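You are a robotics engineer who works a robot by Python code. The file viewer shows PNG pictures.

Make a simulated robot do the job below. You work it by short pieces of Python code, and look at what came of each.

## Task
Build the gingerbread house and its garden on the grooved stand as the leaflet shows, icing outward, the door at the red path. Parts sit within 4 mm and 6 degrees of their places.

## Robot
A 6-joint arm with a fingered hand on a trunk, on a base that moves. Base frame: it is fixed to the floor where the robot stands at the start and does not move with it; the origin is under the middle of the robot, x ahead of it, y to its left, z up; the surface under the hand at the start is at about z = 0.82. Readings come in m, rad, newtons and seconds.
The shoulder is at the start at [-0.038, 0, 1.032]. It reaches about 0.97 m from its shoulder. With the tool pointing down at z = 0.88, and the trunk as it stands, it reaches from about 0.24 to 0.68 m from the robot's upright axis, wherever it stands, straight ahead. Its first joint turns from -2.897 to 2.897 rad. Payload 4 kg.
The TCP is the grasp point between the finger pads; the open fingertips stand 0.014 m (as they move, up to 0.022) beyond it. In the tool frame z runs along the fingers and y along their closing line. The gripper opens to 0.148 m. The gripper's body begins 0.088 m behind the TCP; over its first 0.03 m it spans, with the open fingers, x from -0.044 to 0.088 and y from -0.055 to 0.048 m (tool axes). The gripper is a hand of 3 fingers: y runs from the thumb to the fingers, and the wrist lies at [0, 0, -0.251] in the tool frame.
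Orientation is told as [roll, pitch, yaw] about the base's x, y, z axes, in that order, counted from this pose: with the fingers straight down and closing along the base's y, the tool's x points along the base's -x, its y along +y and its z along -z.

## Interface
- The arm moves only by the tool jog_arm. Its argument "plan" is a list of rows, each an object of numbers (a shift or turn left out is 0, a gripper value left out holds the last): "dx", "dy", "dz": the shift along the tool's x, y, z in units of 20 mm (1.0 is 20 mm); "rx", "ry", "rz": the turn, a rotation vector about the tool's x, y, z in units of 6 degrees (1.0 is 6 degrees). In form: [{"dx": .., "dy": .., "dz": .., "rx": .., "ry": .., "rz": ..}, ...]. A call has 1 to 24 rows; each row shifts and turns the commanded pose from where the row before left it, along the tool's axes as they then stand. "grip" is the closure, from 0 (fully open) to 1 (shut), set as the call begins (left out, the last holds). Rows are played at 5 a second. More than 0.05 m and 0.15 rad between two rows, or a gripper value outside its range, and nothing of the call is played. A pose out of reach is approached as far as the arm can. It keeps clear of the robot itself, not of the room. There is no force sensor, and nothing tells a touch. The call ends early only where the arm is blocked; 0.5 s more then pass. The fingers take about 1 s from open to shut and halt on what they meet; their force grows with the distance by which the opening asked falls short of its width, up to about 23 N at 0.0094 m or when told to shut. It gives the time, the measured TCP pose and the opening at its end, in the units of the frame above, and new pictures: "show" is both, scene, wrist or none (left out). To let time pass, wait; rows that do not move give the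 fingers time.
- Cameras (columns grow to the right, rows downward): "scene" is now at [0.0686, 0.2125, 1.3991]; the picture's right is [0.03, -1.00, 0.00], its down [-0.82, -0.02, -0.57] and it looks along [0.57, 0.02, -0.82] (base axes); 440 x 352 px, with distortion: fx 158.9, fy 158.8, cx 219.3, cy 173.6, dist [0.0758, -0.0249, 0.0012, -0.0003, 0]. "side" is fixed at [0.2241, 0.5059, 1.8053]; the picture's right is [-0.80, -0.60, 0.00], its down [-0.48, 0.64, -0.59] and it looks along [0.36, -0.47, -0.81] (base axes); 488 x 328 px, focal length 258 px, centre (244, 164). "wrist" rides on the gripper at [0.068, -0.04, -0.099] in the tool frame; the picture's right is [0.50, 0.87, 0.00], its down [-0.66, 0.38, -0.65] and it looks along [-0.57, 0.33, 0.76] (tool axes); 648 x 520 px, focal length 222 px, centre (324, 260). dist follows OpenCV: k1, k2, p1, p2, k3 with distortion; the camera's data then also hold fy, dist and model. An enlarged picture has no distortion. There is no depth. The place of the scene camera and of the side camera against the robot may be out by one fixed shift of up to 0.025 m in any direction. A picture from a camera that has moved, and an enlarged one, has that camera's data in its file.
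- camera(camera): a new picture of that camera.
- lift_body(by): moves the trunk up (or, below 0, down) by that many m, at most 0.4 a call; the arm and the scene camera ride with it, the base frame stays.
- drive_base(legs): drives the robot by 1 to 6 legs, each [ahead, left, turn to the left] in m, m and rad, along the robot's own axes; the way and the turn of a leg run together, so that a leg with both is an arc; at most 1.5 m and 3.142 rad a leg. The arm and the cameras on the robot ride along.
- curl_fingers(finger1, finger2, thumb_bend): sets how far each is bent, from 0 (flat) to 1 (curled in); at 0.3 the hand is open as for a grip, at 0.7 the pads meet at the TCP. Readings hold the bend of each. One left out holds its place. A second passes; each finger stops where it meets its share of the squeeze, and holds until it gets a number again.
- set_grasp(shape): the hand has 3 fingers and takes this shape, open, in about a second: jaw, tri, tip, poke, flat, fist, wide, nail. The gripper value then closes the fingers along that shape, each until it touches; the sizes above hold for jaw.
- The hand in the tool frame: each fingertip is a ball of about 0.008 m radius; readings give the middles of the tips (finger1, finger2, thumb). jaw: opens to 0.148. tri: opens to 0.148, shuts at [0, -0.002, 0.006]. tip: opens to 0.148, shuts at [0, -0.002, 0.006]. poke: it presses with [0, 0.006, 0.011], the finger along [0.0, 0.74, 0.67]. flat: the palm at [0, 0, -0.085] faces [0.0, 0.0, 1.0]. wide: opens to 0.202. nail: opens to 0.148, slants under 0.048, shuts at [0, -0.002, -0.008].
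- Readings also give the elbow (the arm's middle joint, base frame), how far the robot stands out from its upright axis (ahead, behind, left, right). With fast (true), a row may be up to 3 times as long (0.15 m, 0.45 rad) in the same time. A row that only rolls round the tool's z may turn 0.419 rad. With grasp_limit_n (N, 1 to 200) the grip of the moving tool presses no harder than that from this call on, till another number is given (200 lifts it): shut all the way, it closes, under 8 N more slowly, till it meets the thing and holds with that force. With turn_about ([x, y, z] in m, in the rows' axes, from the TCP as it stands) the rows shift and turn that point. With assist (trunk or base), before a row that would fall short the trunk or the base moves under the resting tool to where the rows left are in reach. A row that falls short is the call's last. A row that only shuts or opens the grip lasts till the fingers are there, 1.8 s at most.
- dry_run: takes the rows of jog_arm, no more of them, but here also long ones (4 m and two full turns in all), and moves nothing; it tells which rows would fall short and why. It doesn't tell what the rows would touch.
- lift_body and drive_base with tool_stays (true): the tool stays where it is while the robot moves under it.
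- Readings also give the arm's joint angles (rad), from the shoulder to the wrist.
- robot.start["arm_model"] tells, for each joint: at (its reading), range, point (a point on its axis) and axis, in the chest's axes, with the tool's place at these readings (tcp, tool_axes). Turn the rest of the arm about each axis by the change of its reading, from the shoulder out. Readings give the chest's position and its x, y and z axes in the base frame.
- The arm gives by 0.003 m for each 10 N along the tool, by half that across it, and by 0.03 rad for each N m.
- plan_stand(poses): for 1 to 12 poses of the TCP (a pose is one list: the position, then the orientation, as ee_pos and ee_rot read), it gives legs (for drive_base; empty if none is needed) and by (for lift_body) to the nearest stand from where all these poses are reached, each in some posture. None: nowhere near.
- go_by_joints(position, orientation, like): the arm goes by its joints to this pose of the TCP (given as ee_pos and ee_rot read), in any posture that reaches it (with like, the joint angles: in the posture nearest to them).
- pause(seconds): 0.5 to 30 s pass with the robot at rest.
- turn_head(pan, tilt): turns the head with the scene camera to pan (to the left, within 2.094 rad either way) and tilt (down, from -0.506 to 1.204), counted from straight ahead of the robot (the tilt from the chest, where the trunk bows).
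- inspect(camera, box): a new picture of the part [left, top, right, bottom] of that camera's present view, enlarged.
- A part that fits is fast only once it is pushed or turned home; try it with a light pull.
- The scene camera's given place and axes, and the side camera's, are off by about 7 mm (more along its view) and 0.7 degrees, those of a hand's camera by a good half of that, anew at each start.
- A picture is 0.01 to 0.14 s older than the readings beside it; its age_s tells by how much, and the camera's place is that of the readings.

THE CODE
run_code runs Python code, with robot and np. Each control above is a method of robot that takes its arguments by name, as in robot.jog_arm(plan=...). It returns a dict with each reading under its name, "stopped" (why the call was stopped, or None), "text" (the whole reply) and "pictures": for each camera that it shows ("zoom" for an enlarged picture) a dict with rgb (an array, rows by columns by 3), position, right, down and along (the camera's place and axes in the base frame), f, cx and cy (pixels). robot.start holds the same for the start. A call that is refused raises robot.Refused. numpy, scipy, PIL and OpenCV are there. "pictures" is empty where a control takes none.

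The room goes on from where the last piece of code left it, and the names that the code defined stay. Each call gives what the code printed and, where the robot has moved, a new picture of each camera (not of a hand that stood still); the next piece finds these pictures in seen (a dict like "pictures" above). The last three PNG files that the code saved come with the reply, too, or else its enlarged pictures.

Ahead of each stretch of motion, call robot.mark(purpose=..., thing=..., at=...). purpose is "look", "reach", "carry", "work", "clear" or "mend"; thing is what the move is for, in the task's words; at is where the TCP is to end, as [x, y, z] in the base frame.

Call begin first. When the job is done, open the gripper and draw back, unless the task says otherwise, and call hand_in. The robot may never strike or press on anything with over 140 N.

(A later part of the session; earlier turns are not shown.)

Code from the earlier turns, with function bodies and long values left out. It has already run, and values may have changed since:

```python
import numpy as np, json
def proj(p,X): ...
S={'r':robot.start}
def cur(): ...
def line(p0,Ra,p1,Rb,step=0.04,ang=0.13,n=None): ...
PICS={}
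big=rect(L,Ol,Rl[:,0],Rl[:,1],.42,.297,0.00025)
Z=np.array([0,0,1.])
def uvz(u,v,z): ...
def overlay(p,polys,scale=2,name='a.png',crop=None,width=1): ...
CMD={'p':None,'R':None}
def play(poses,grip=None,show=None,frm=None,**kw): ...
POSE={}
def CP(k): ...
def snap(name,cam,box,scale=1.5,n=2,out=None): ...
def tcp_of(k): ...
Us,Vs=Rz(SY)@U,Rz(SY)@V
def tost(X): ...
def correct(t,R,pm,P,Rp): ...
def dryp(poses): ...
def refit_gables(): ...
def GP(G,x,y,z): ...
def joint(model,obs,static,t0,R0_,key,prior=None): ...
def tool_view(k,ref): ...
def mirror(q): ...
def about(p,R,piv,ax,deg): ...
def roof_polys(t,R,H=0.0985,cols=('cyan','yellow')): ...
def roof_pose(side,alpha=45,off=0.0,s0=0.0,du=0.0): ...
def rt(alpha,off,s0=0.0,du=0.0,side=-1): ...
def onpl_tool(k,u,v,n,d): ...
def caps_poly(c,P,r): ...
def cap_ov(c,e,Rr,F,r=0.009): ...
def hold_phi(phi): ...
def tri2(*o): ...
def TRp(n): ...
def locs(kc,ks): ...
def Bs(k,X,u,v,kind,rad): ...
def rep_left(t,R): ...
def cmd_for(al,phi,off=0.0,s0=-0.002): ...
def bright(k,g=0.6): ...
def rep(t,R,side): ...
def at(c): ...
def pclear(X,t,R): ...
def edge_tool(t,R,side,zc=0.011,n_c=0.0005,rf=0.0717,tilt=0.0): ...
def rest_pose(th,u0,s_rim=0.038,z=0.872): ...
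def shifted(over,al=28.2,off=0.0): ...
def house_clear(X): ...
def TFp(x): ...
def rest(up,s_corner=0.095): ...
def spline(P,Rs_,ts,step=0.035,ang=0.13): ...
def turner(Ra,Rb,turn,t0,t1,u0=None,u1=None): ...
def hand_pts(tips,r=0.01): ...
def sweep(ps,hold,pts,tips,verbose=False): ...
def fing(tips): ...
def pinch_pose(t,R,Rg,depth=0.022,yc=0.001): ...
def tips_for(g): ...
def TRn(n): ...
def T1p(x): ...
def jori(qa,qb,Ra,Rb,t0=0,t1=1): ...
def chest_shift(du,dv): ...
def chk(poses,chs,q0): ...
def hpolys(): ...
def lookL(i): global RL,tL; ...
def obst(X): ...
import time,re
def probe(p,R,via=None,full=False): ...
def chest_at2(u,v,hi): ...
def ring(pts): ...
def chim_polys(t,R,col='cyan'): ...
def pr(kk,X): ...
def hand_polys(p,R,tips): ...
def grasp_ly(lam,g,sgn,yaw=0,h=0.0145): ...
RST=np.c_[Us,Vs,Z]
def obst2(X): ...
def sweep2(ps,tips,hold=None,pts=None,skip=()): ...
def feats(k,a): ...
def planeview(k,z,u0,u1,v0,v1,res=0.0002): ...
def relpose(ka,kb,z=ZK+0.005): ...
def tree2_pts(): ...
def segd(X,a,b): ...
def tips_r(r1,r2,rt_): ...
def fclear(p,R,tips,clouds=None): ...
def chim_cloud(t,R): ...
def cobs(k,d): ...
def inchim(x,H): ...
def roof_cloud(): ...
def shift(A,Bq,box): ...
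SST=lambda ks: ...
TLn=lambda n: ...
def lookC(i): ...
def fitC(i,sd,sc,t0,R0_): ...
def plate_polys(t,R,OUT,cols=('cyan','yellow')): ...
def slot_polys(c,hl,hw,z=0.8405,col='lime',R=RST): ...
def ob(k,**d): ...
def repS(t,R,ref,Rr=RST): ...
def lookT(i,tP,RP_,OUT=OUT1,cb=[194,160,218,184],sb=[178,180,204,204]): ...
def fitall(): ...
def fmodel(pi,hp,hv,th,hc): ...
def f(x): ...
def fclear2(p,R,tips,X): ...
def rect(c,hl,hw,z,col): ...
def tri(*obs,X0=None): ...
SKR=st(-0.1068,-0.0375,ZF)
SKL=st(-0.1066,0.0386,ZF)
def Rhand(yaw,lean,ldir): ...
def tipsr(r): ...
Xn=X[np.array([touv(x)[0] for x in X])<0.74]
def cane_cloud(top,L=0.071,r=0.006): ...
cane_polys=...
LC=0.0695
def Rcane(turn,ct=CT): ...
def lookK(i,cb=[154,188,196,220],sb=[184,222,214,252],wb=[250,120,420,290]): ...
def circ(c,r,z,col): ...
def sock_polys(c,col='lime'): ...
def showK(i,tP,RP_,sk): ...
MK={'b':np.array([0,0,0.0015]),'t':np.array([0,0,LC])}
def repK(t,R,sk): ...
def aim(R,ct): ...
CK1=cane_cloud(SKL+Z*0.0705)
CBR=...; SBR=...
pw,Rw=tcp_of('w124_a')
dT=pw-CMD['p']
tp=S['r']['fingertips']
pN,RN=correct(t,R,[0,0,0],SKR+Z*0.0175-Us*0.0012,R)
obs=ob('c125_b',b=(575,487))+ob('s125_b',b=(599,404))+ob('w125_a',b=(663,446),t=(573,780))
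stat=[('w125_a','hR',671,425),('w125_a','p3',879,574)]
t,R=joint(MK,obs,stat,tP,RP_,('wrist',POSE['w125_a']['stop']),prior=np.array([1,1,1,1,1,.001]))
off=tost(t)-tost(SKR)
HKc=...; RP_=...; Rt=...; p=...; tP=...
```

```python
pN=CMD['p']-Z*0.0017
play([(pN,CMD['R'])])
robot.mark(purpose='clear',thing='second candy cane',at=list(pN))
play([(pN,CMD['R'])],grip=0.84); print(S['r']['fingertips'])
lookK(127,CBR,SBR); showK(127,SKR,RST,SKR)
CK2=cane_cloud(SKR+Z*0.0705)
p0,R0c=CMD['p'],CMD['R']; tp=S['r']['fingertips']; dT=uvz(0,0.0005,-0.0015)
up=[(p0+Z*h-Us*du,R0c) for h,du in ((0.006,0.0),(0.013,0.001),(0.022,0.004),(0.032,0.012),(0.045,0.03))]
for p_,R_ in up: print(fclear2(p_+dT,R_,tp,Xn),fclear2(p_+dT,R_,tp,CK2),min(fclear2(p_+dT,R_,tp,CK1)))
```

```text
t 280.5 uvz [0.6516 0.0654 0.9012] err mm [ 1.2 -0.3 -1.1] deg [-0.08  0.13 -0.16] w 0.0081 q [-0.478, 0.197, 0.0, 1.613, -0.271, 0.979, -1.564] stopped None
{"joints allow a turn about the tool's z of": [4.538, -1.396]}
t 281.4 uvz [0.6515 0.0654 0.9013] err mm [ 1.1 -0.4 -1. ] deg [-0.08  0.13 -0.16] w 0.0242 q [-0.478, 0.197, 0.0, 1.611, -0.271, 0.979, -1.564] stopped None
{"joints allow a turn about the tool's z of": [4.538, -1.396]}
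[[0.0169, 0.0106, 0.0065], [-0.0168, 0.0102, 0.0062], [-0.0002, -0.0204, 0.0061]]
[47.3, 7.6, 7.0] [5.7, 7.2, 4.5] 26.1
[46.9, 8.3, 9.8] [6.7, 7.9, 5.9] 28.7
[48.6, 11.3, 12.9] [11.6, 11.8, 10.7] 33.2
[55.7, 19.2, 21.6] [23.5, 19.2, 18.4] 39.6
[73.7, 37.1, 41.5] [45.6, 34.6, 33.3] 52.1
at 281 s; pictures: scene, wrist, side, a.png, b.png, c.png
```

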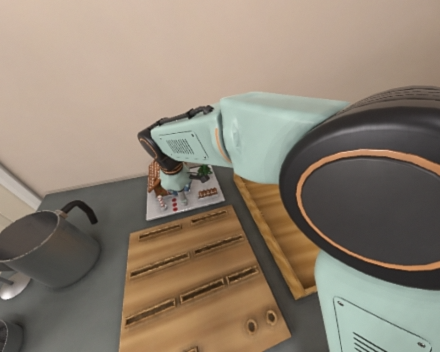

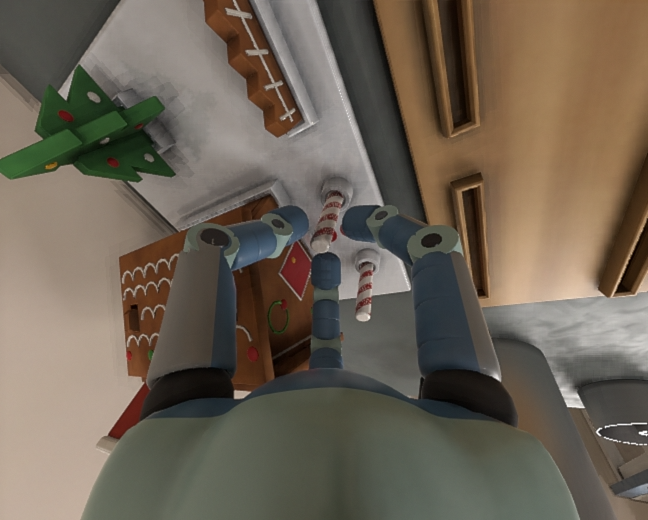

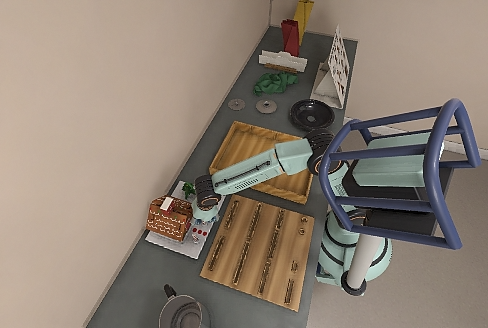

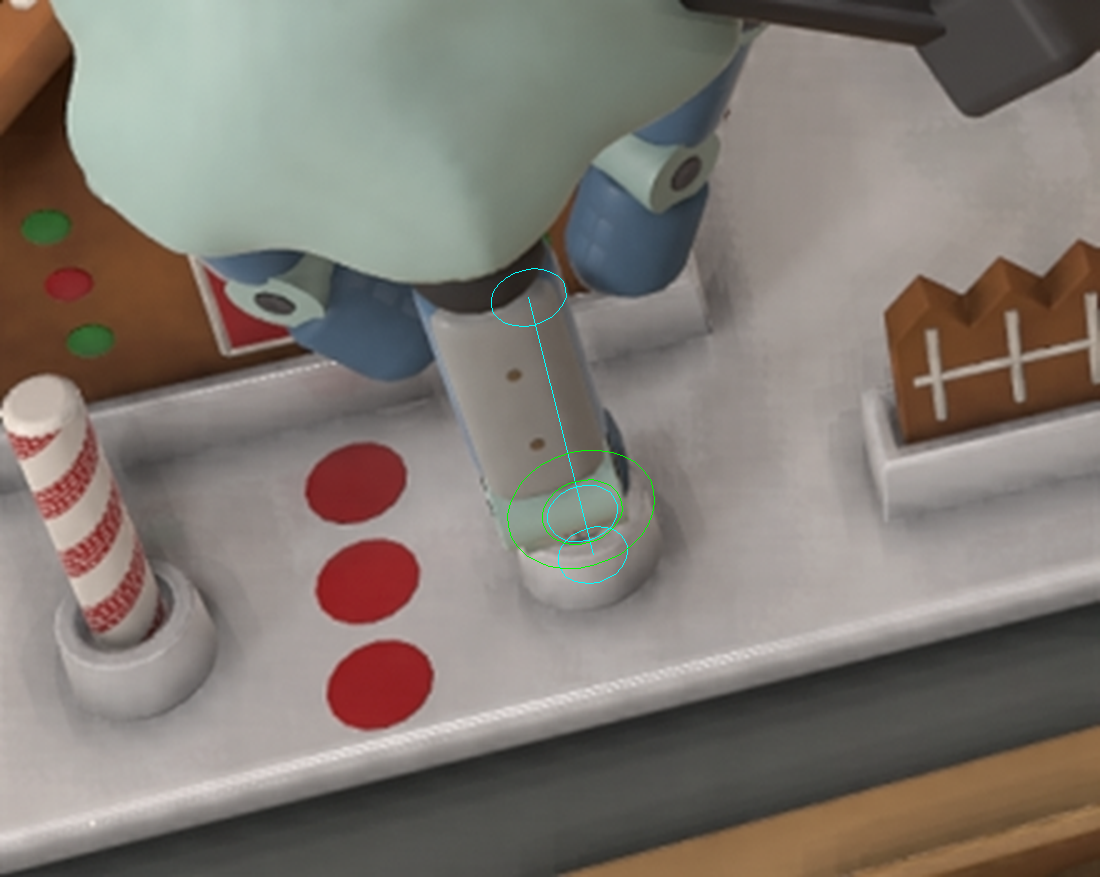

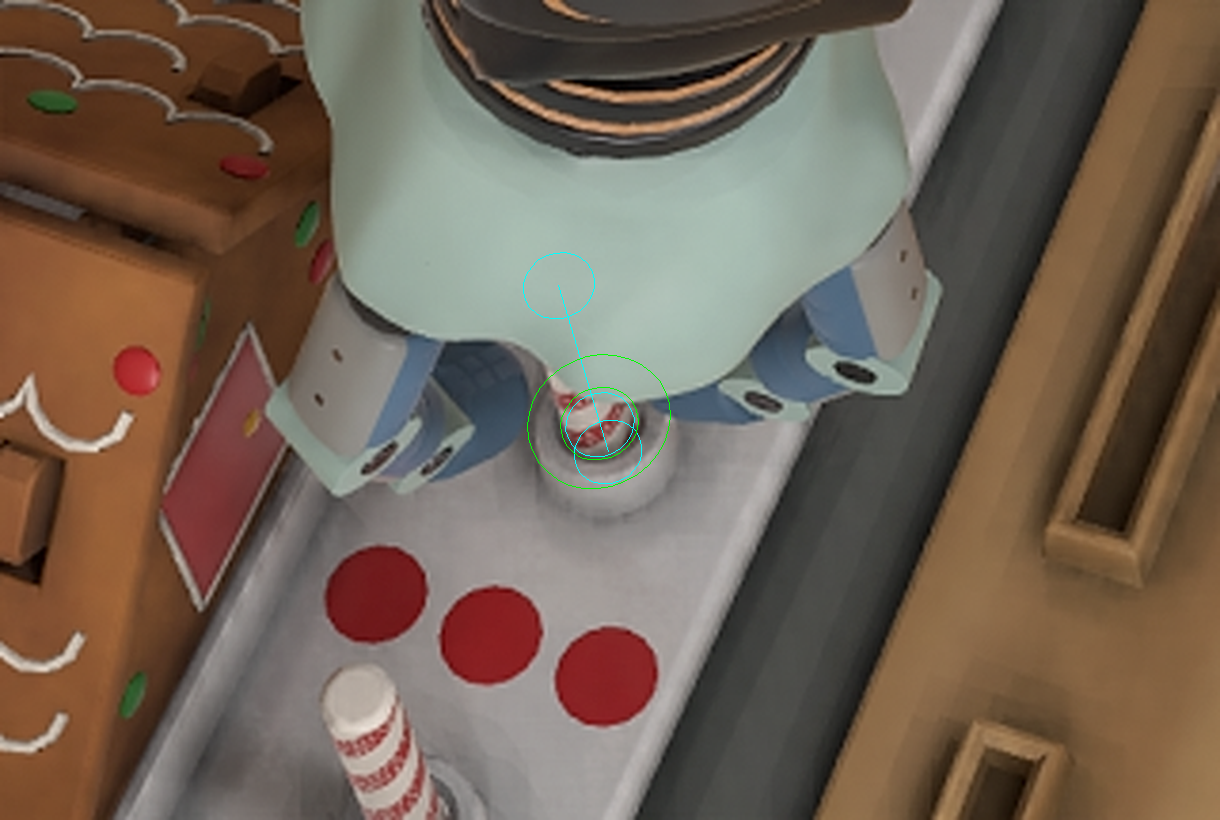

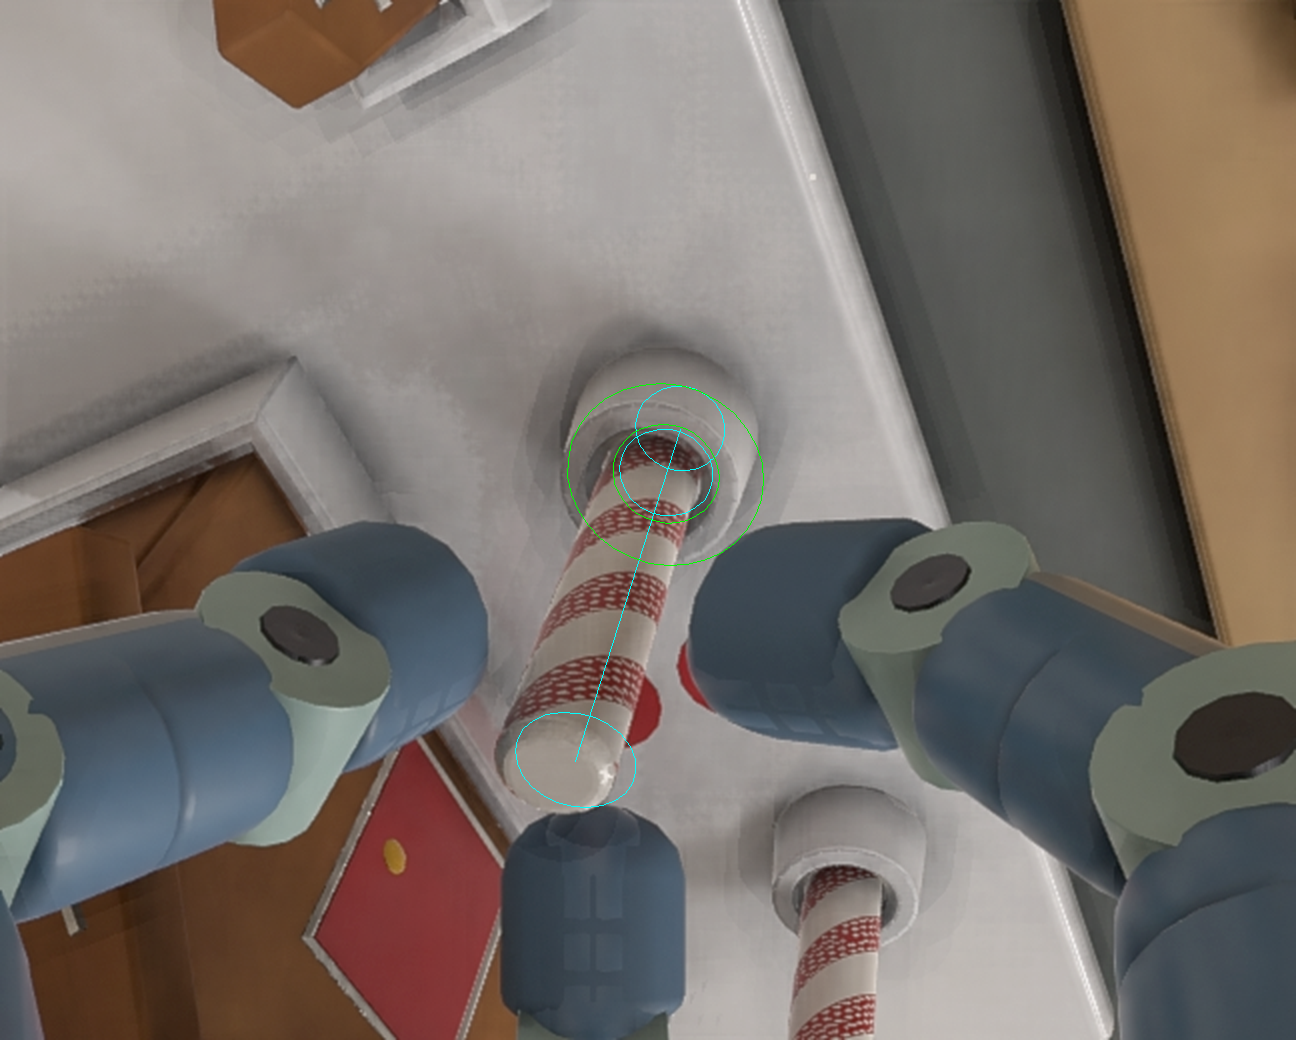

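```python
pE=uvz(0.45,-0.07,1.0); RE=Rhand(90,0,180)
up2=up+[(up[-1][0]-Us*0.032+Z*0.014,R0c)]
rest=spline([up2[-1][0],uvz(0.53,0.02,0.985),pE],turner(R0c,RE,-33,0.0,1.0),None,0.036,0.13)
d=dryp(up2+rest); sw=sweep2(rest,tips_for(0.0),skip=('caneR','caneL')); print(d[:100],sw)
if 'every row' in d and min(sw.values(),default=99)>10:
    robot.mark(purpose='clear',thing='second candy cane',at=list(pE))
    play(up2); play(rest,grip=0.0)
    snap('c128_a','scene',[140,135,230,225],2.5,n=3,out='a'); snap('s128_a','side',[140,175,232,262],2.5,n=3,out='b')
```

```text
every row is in reach
 {}
t 283.1 uvz [0.5888 0.0677 0.9602] err mm [ 0.4  0.9 -1.1] deg [ 0.   -0.09 -0.23] w 0.0245 q [-0.567, 0.016, 0.0, 1.709, -0.291, 1.082, -1.492] stopped None
{"joints allow a turn about the tool's z of": [4.363, -1.396]}
t 284.7 uvz [ 0.4499 -0.0696  0.9997] err mm [-0.1  0.4 -0.3] deg [ 0.06  0.06 -0.12] w 0.1476 q [-0.267, -0.374, 0.0, 1.997, -0.063, 1.304, -1.299] stopped None
{"joints allow a turn about the tool's z of": [4.189, -1.571]}
at 285 s; pictures: scene, wrist, side, a.png, b.png
```

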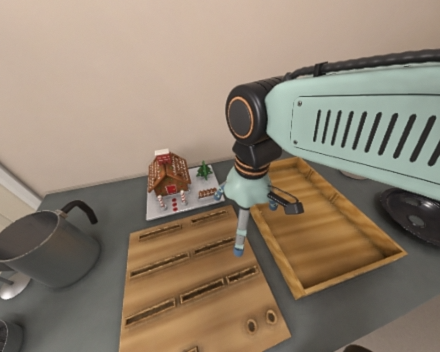

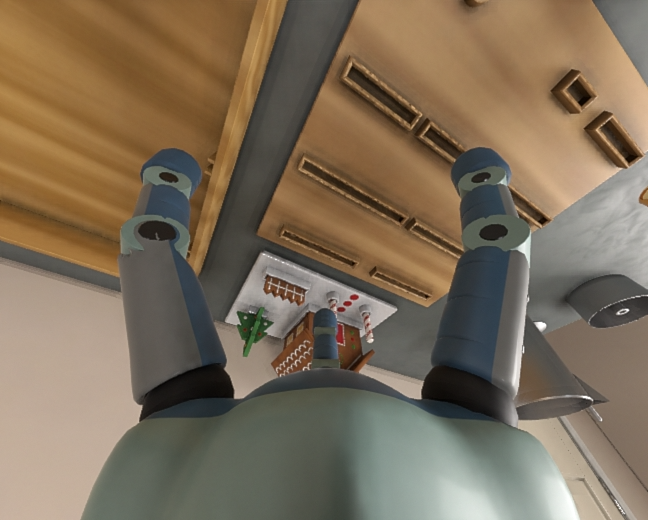

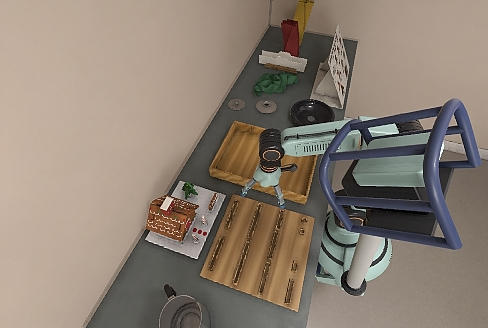

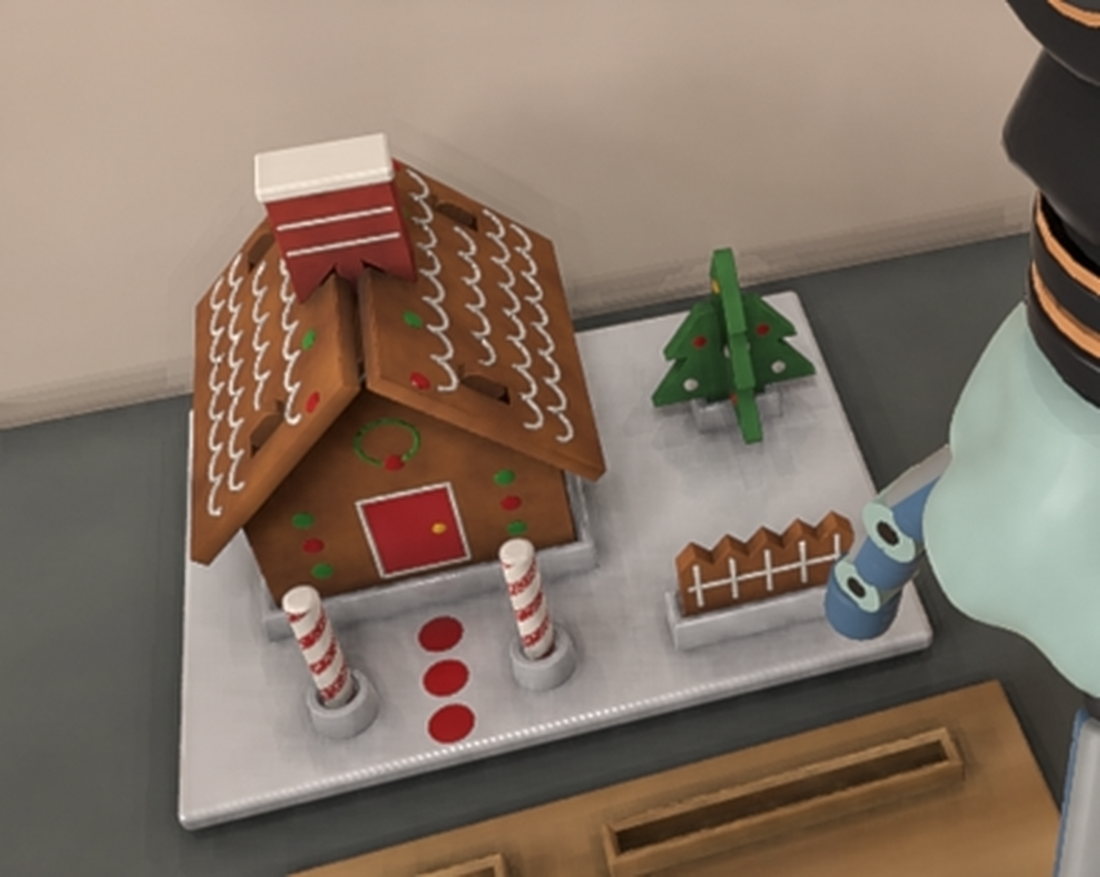

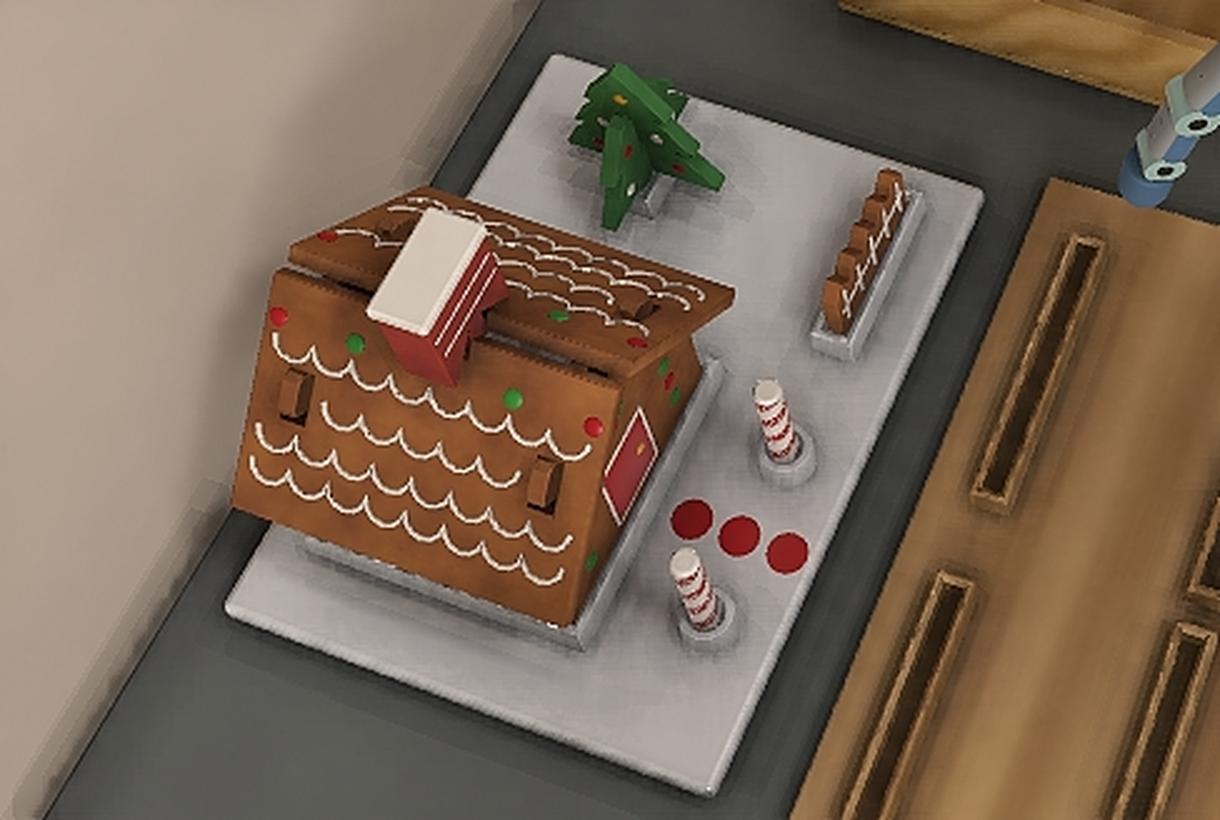

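```python
lookK(129,[146,180,196,220],[184,208,220,250],wb=None)
pl=cane_polys(SKL+Z*0.0705,L=0.0705)+cane_polys(SKR+Z*0.0705,L=0.0705)
overlay(bright('c129_b',0.9),pl,2.5,'a.png')
snap('s129_a','side',[140,180,215,255],2,n=3)
a=PICS['s87_a']['rgb'].astype(np.float32).mean(2); b=PICS['s129_a']['rgb'].astype(np.float32).mean(2); print(a.shape,b.shape)
import cv2
def shift(X,h=11):
    u,v=np.round(proj(CP('s87_a'),X)[0]).astype(int); r=cv2.matchTemplate(b[v-h-6:v+h+7,u-h-6:u+h+7],a[v-h:v+h+1,u-h:u+h+1],cv2.TM_CCOEFF_NORMED); j,i=np.unravel_index(r.argmax(),r.shape); return int(i-6),int(j-6),round(float(r.max()),2)
for n,Xp in dict(chimney=uvz(0.749,0.12,1.005),roofL_front=uvz(0.70,0.135,0.935),roofL_back=uvz(0.815,0.135,0.935),roofR=uvz(0.70,0.06,0.93)).items(): print(n,shift(Xp))
print([k for k in PICS if 'leaf' in k.lower() or k.lower().startswith('l')], list(PICS)[:14])
```

```text
(328, 488) (328, 488)
chimney (0, 0, 0.97)
roofL_front (0, 0, 0.96)
roofL_back (0, 0, 0.97)
roofR (0, 0, 0.98)
[] ['w0_a', 'w0_b', 'w0_c', 's_a', 's_b', 's_c', 's_d', 's_e', 's_f', 'c1_a', 'c1_b', 'c1_c', 'z4', 'z5']
at 285 s; pictures: a.png
```

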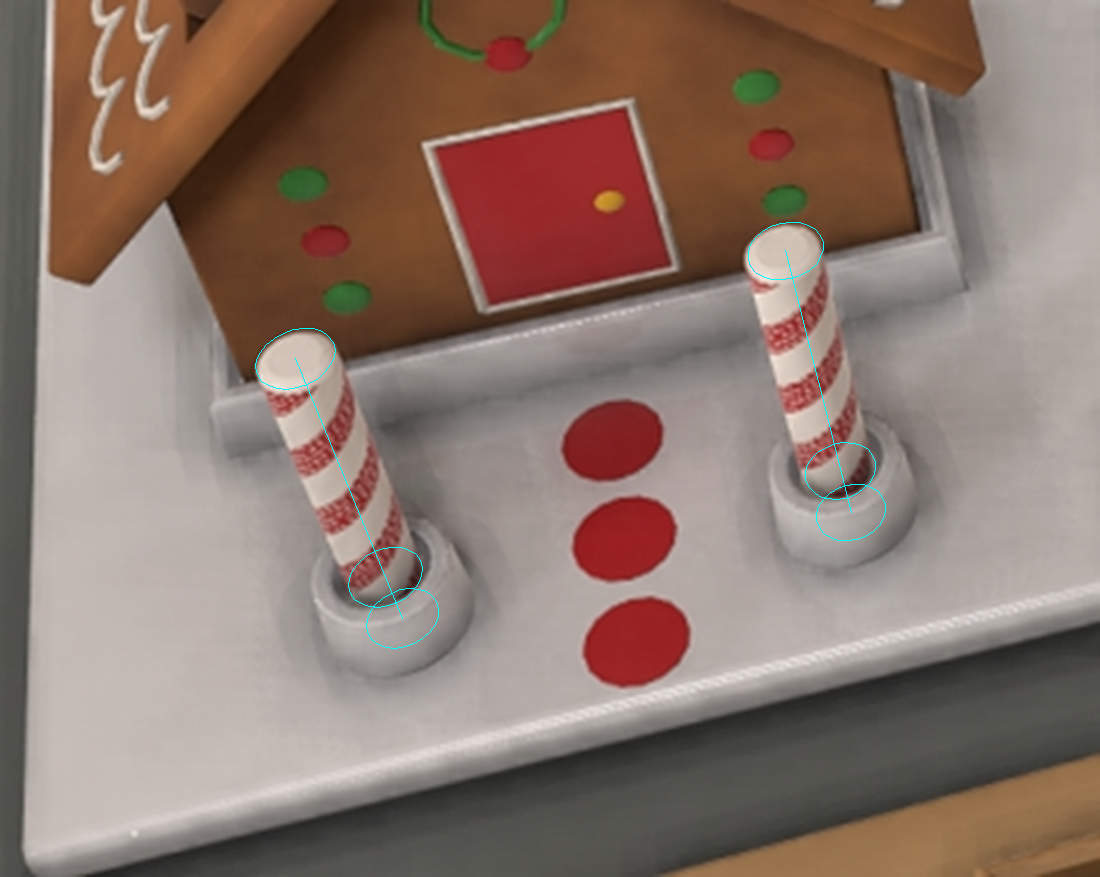

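```python
from PIL import Image, ImageDraw
ks=list(PICS)[:30]
sheet=Image.new('RGB',(6*220,5*180))
for i,k in enumerate(ks):
    im=Image.fromarray(np.clip(PICS[k]['rgb'],0,255).astype(np.uint8)).resize((220,180)); ImageDraw.Draw(im).text((3,3),k,fill=(255,255,0)); sheet.paste(im,((i%6)*220,(i//6)*180))
sheet.save('a.png')
import os; print([f for f in os.listdir('.') if f.endswith('.png')][:60])
```

```text
['a.png', 'c.png', 'b.png']
at 285 s; pictures: a.png
```

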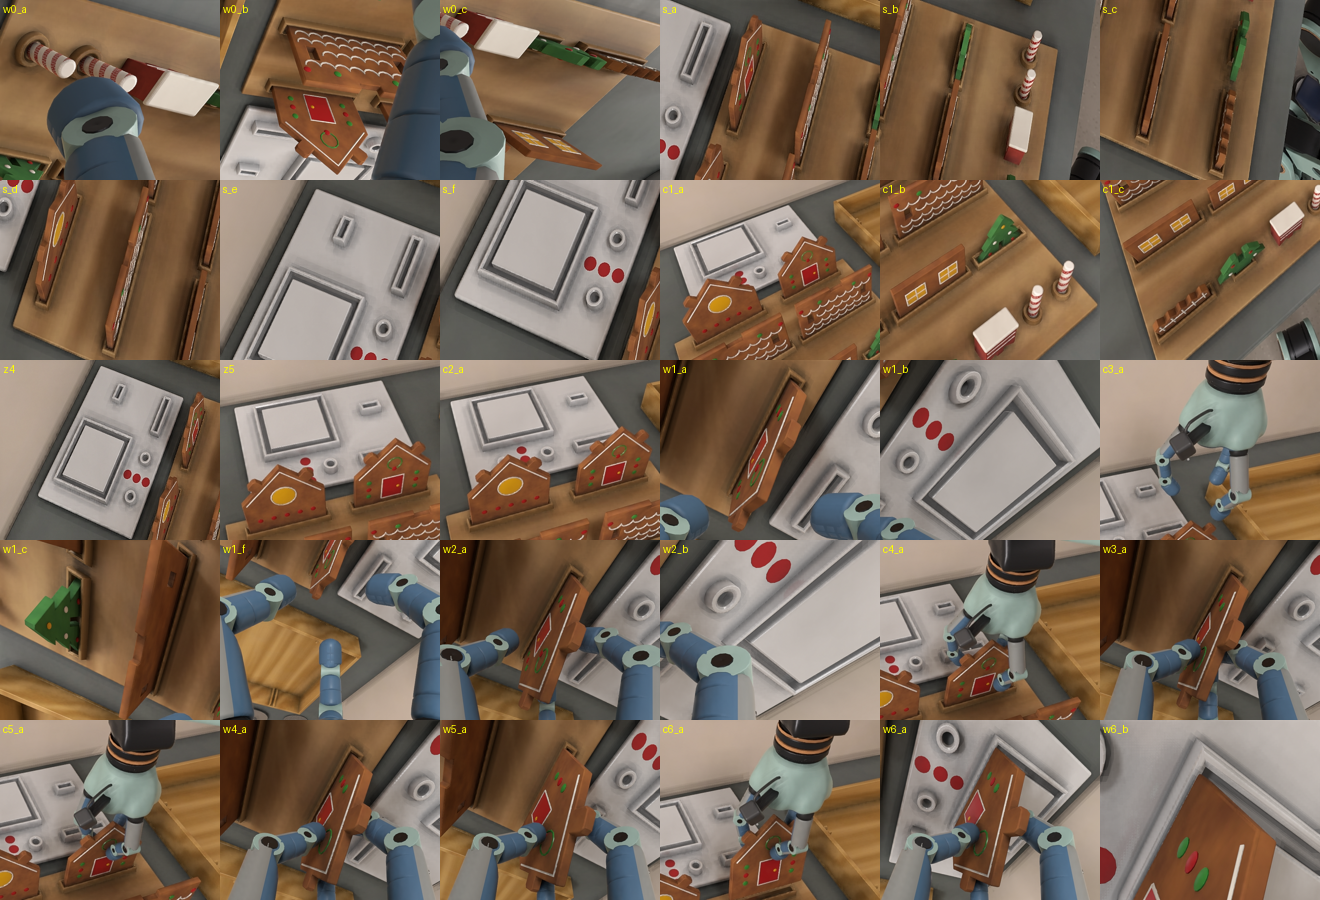

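```python
g=globals(); cand=[k for k,v in list(g.items()) if (isinstance(v,dict) and 'rgb' in v) or (isinstance(v,np.ndarray) and v.ndim==3 and v.shape[2]==3 and v.shape[0]>100)]
print(cand); print([k for k in PICS if not re.match(r'^[cws]\d+_',k)])
sheet=Image.new('RGB',(6*220,180*max(1,(len(cand)+5)//6)))
for i,k in enumerate(cand):
    v=g[k]; v=v['rgb'] if isinstance(v,dict) else v
    im=Image.fromarray(np.clip(v,0,255).astype(np.uint8)).resize((220,180)); ImageDraw.Draw(im).text((3,3),k,fill=(255,0,0)); sheet.paste(im,((i%6)*220,(i//6)*180))
sheet.save('a.png')
snap('s130_l','side',[318,22,362,110],2.5,n=3,out='b')
```

```text
['z1', 'z2', 'z3', 'z4', 'z5', 'z6', 's0', 'za', 'zb', 'w0', 'big', 'zr', 'zg', 'zg2', 'q10', 'q16', 'q16s', 'qw', 'qw10', 'q24', 'qs', 'cb', 'ca']
['s_a', 's_b', 's_c', 's_d', 's_e', 's_f', 'z4', 'z5', 'W0', 'C0', 'S0', 'S_']
at 285 s; pictures: a.png, b.png
```

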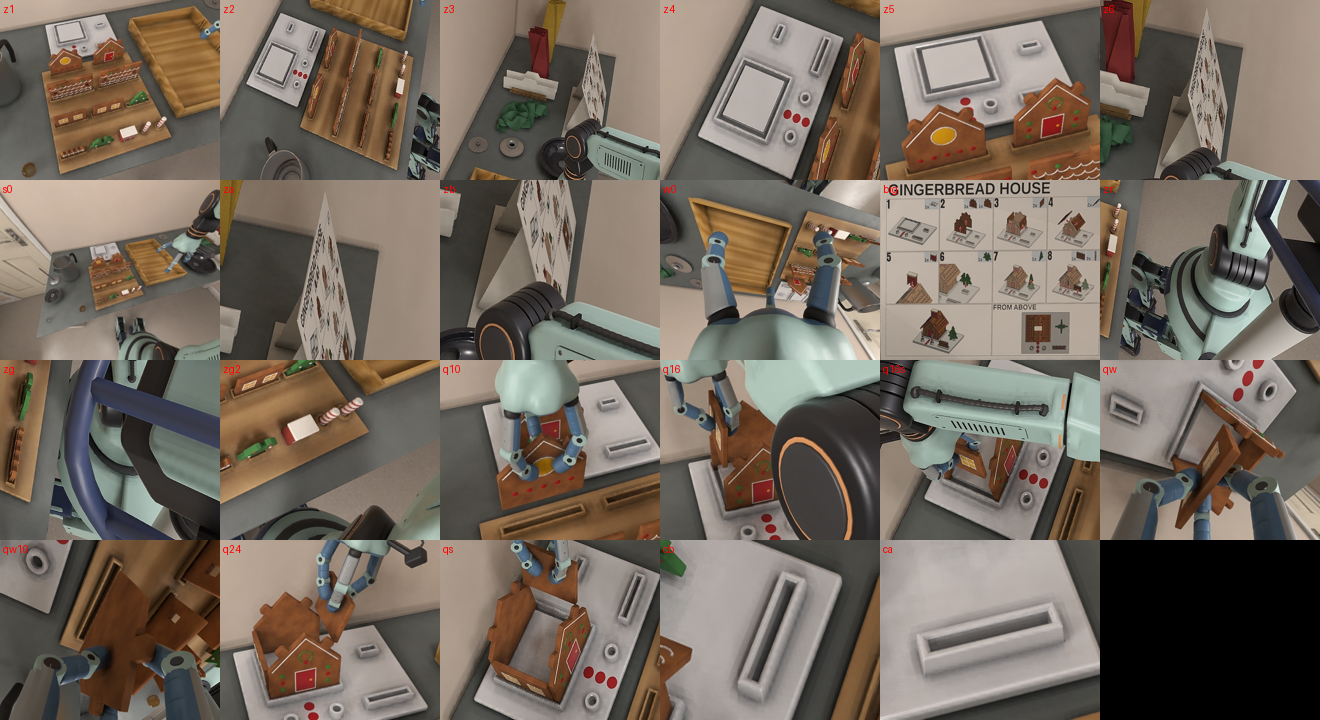

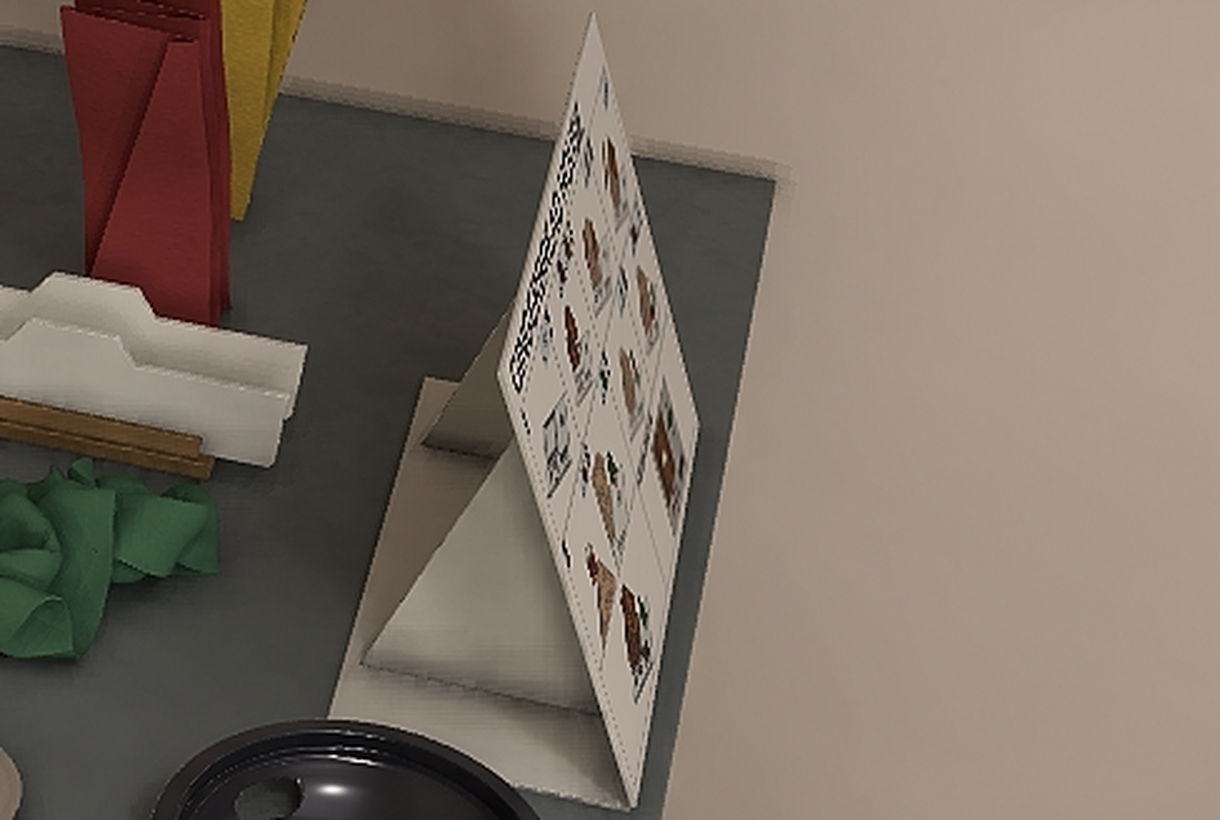

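```python
v=big['rgb'] if isinstance(big,dict) else big
im=Image.fromarray(np.clip(v,0,255).astype(np.uint8)); print(im.size); im.thumbnail((1400,1400)); im.save('a.png')
```

```text
(1680, 1188)
at 285 s; pictures: a.png
```

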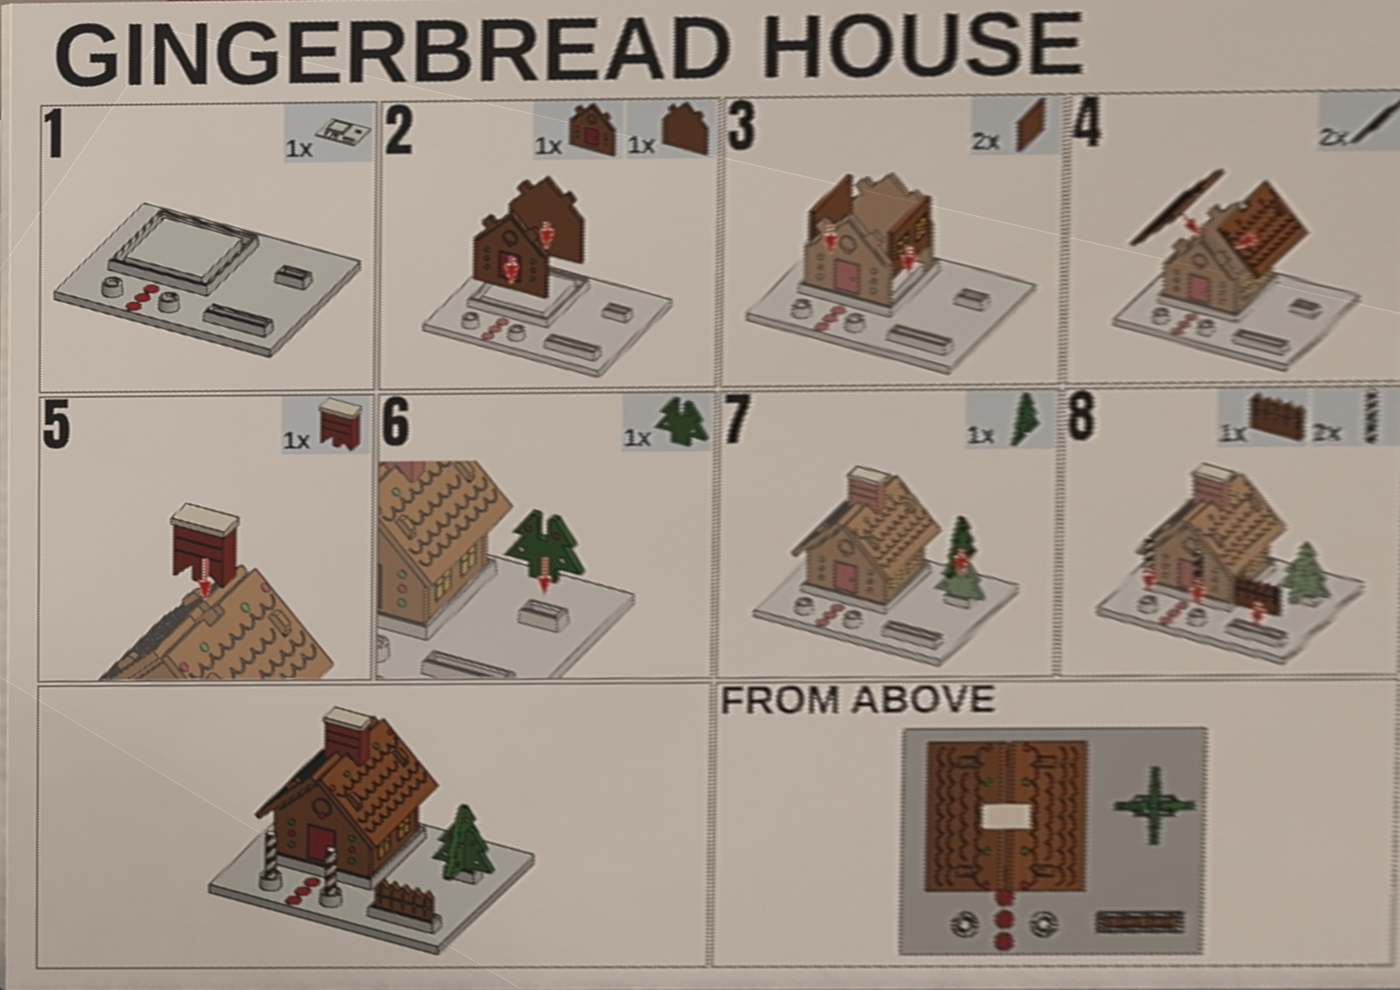

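Request:
hand_in()

```text
Handed in.
```

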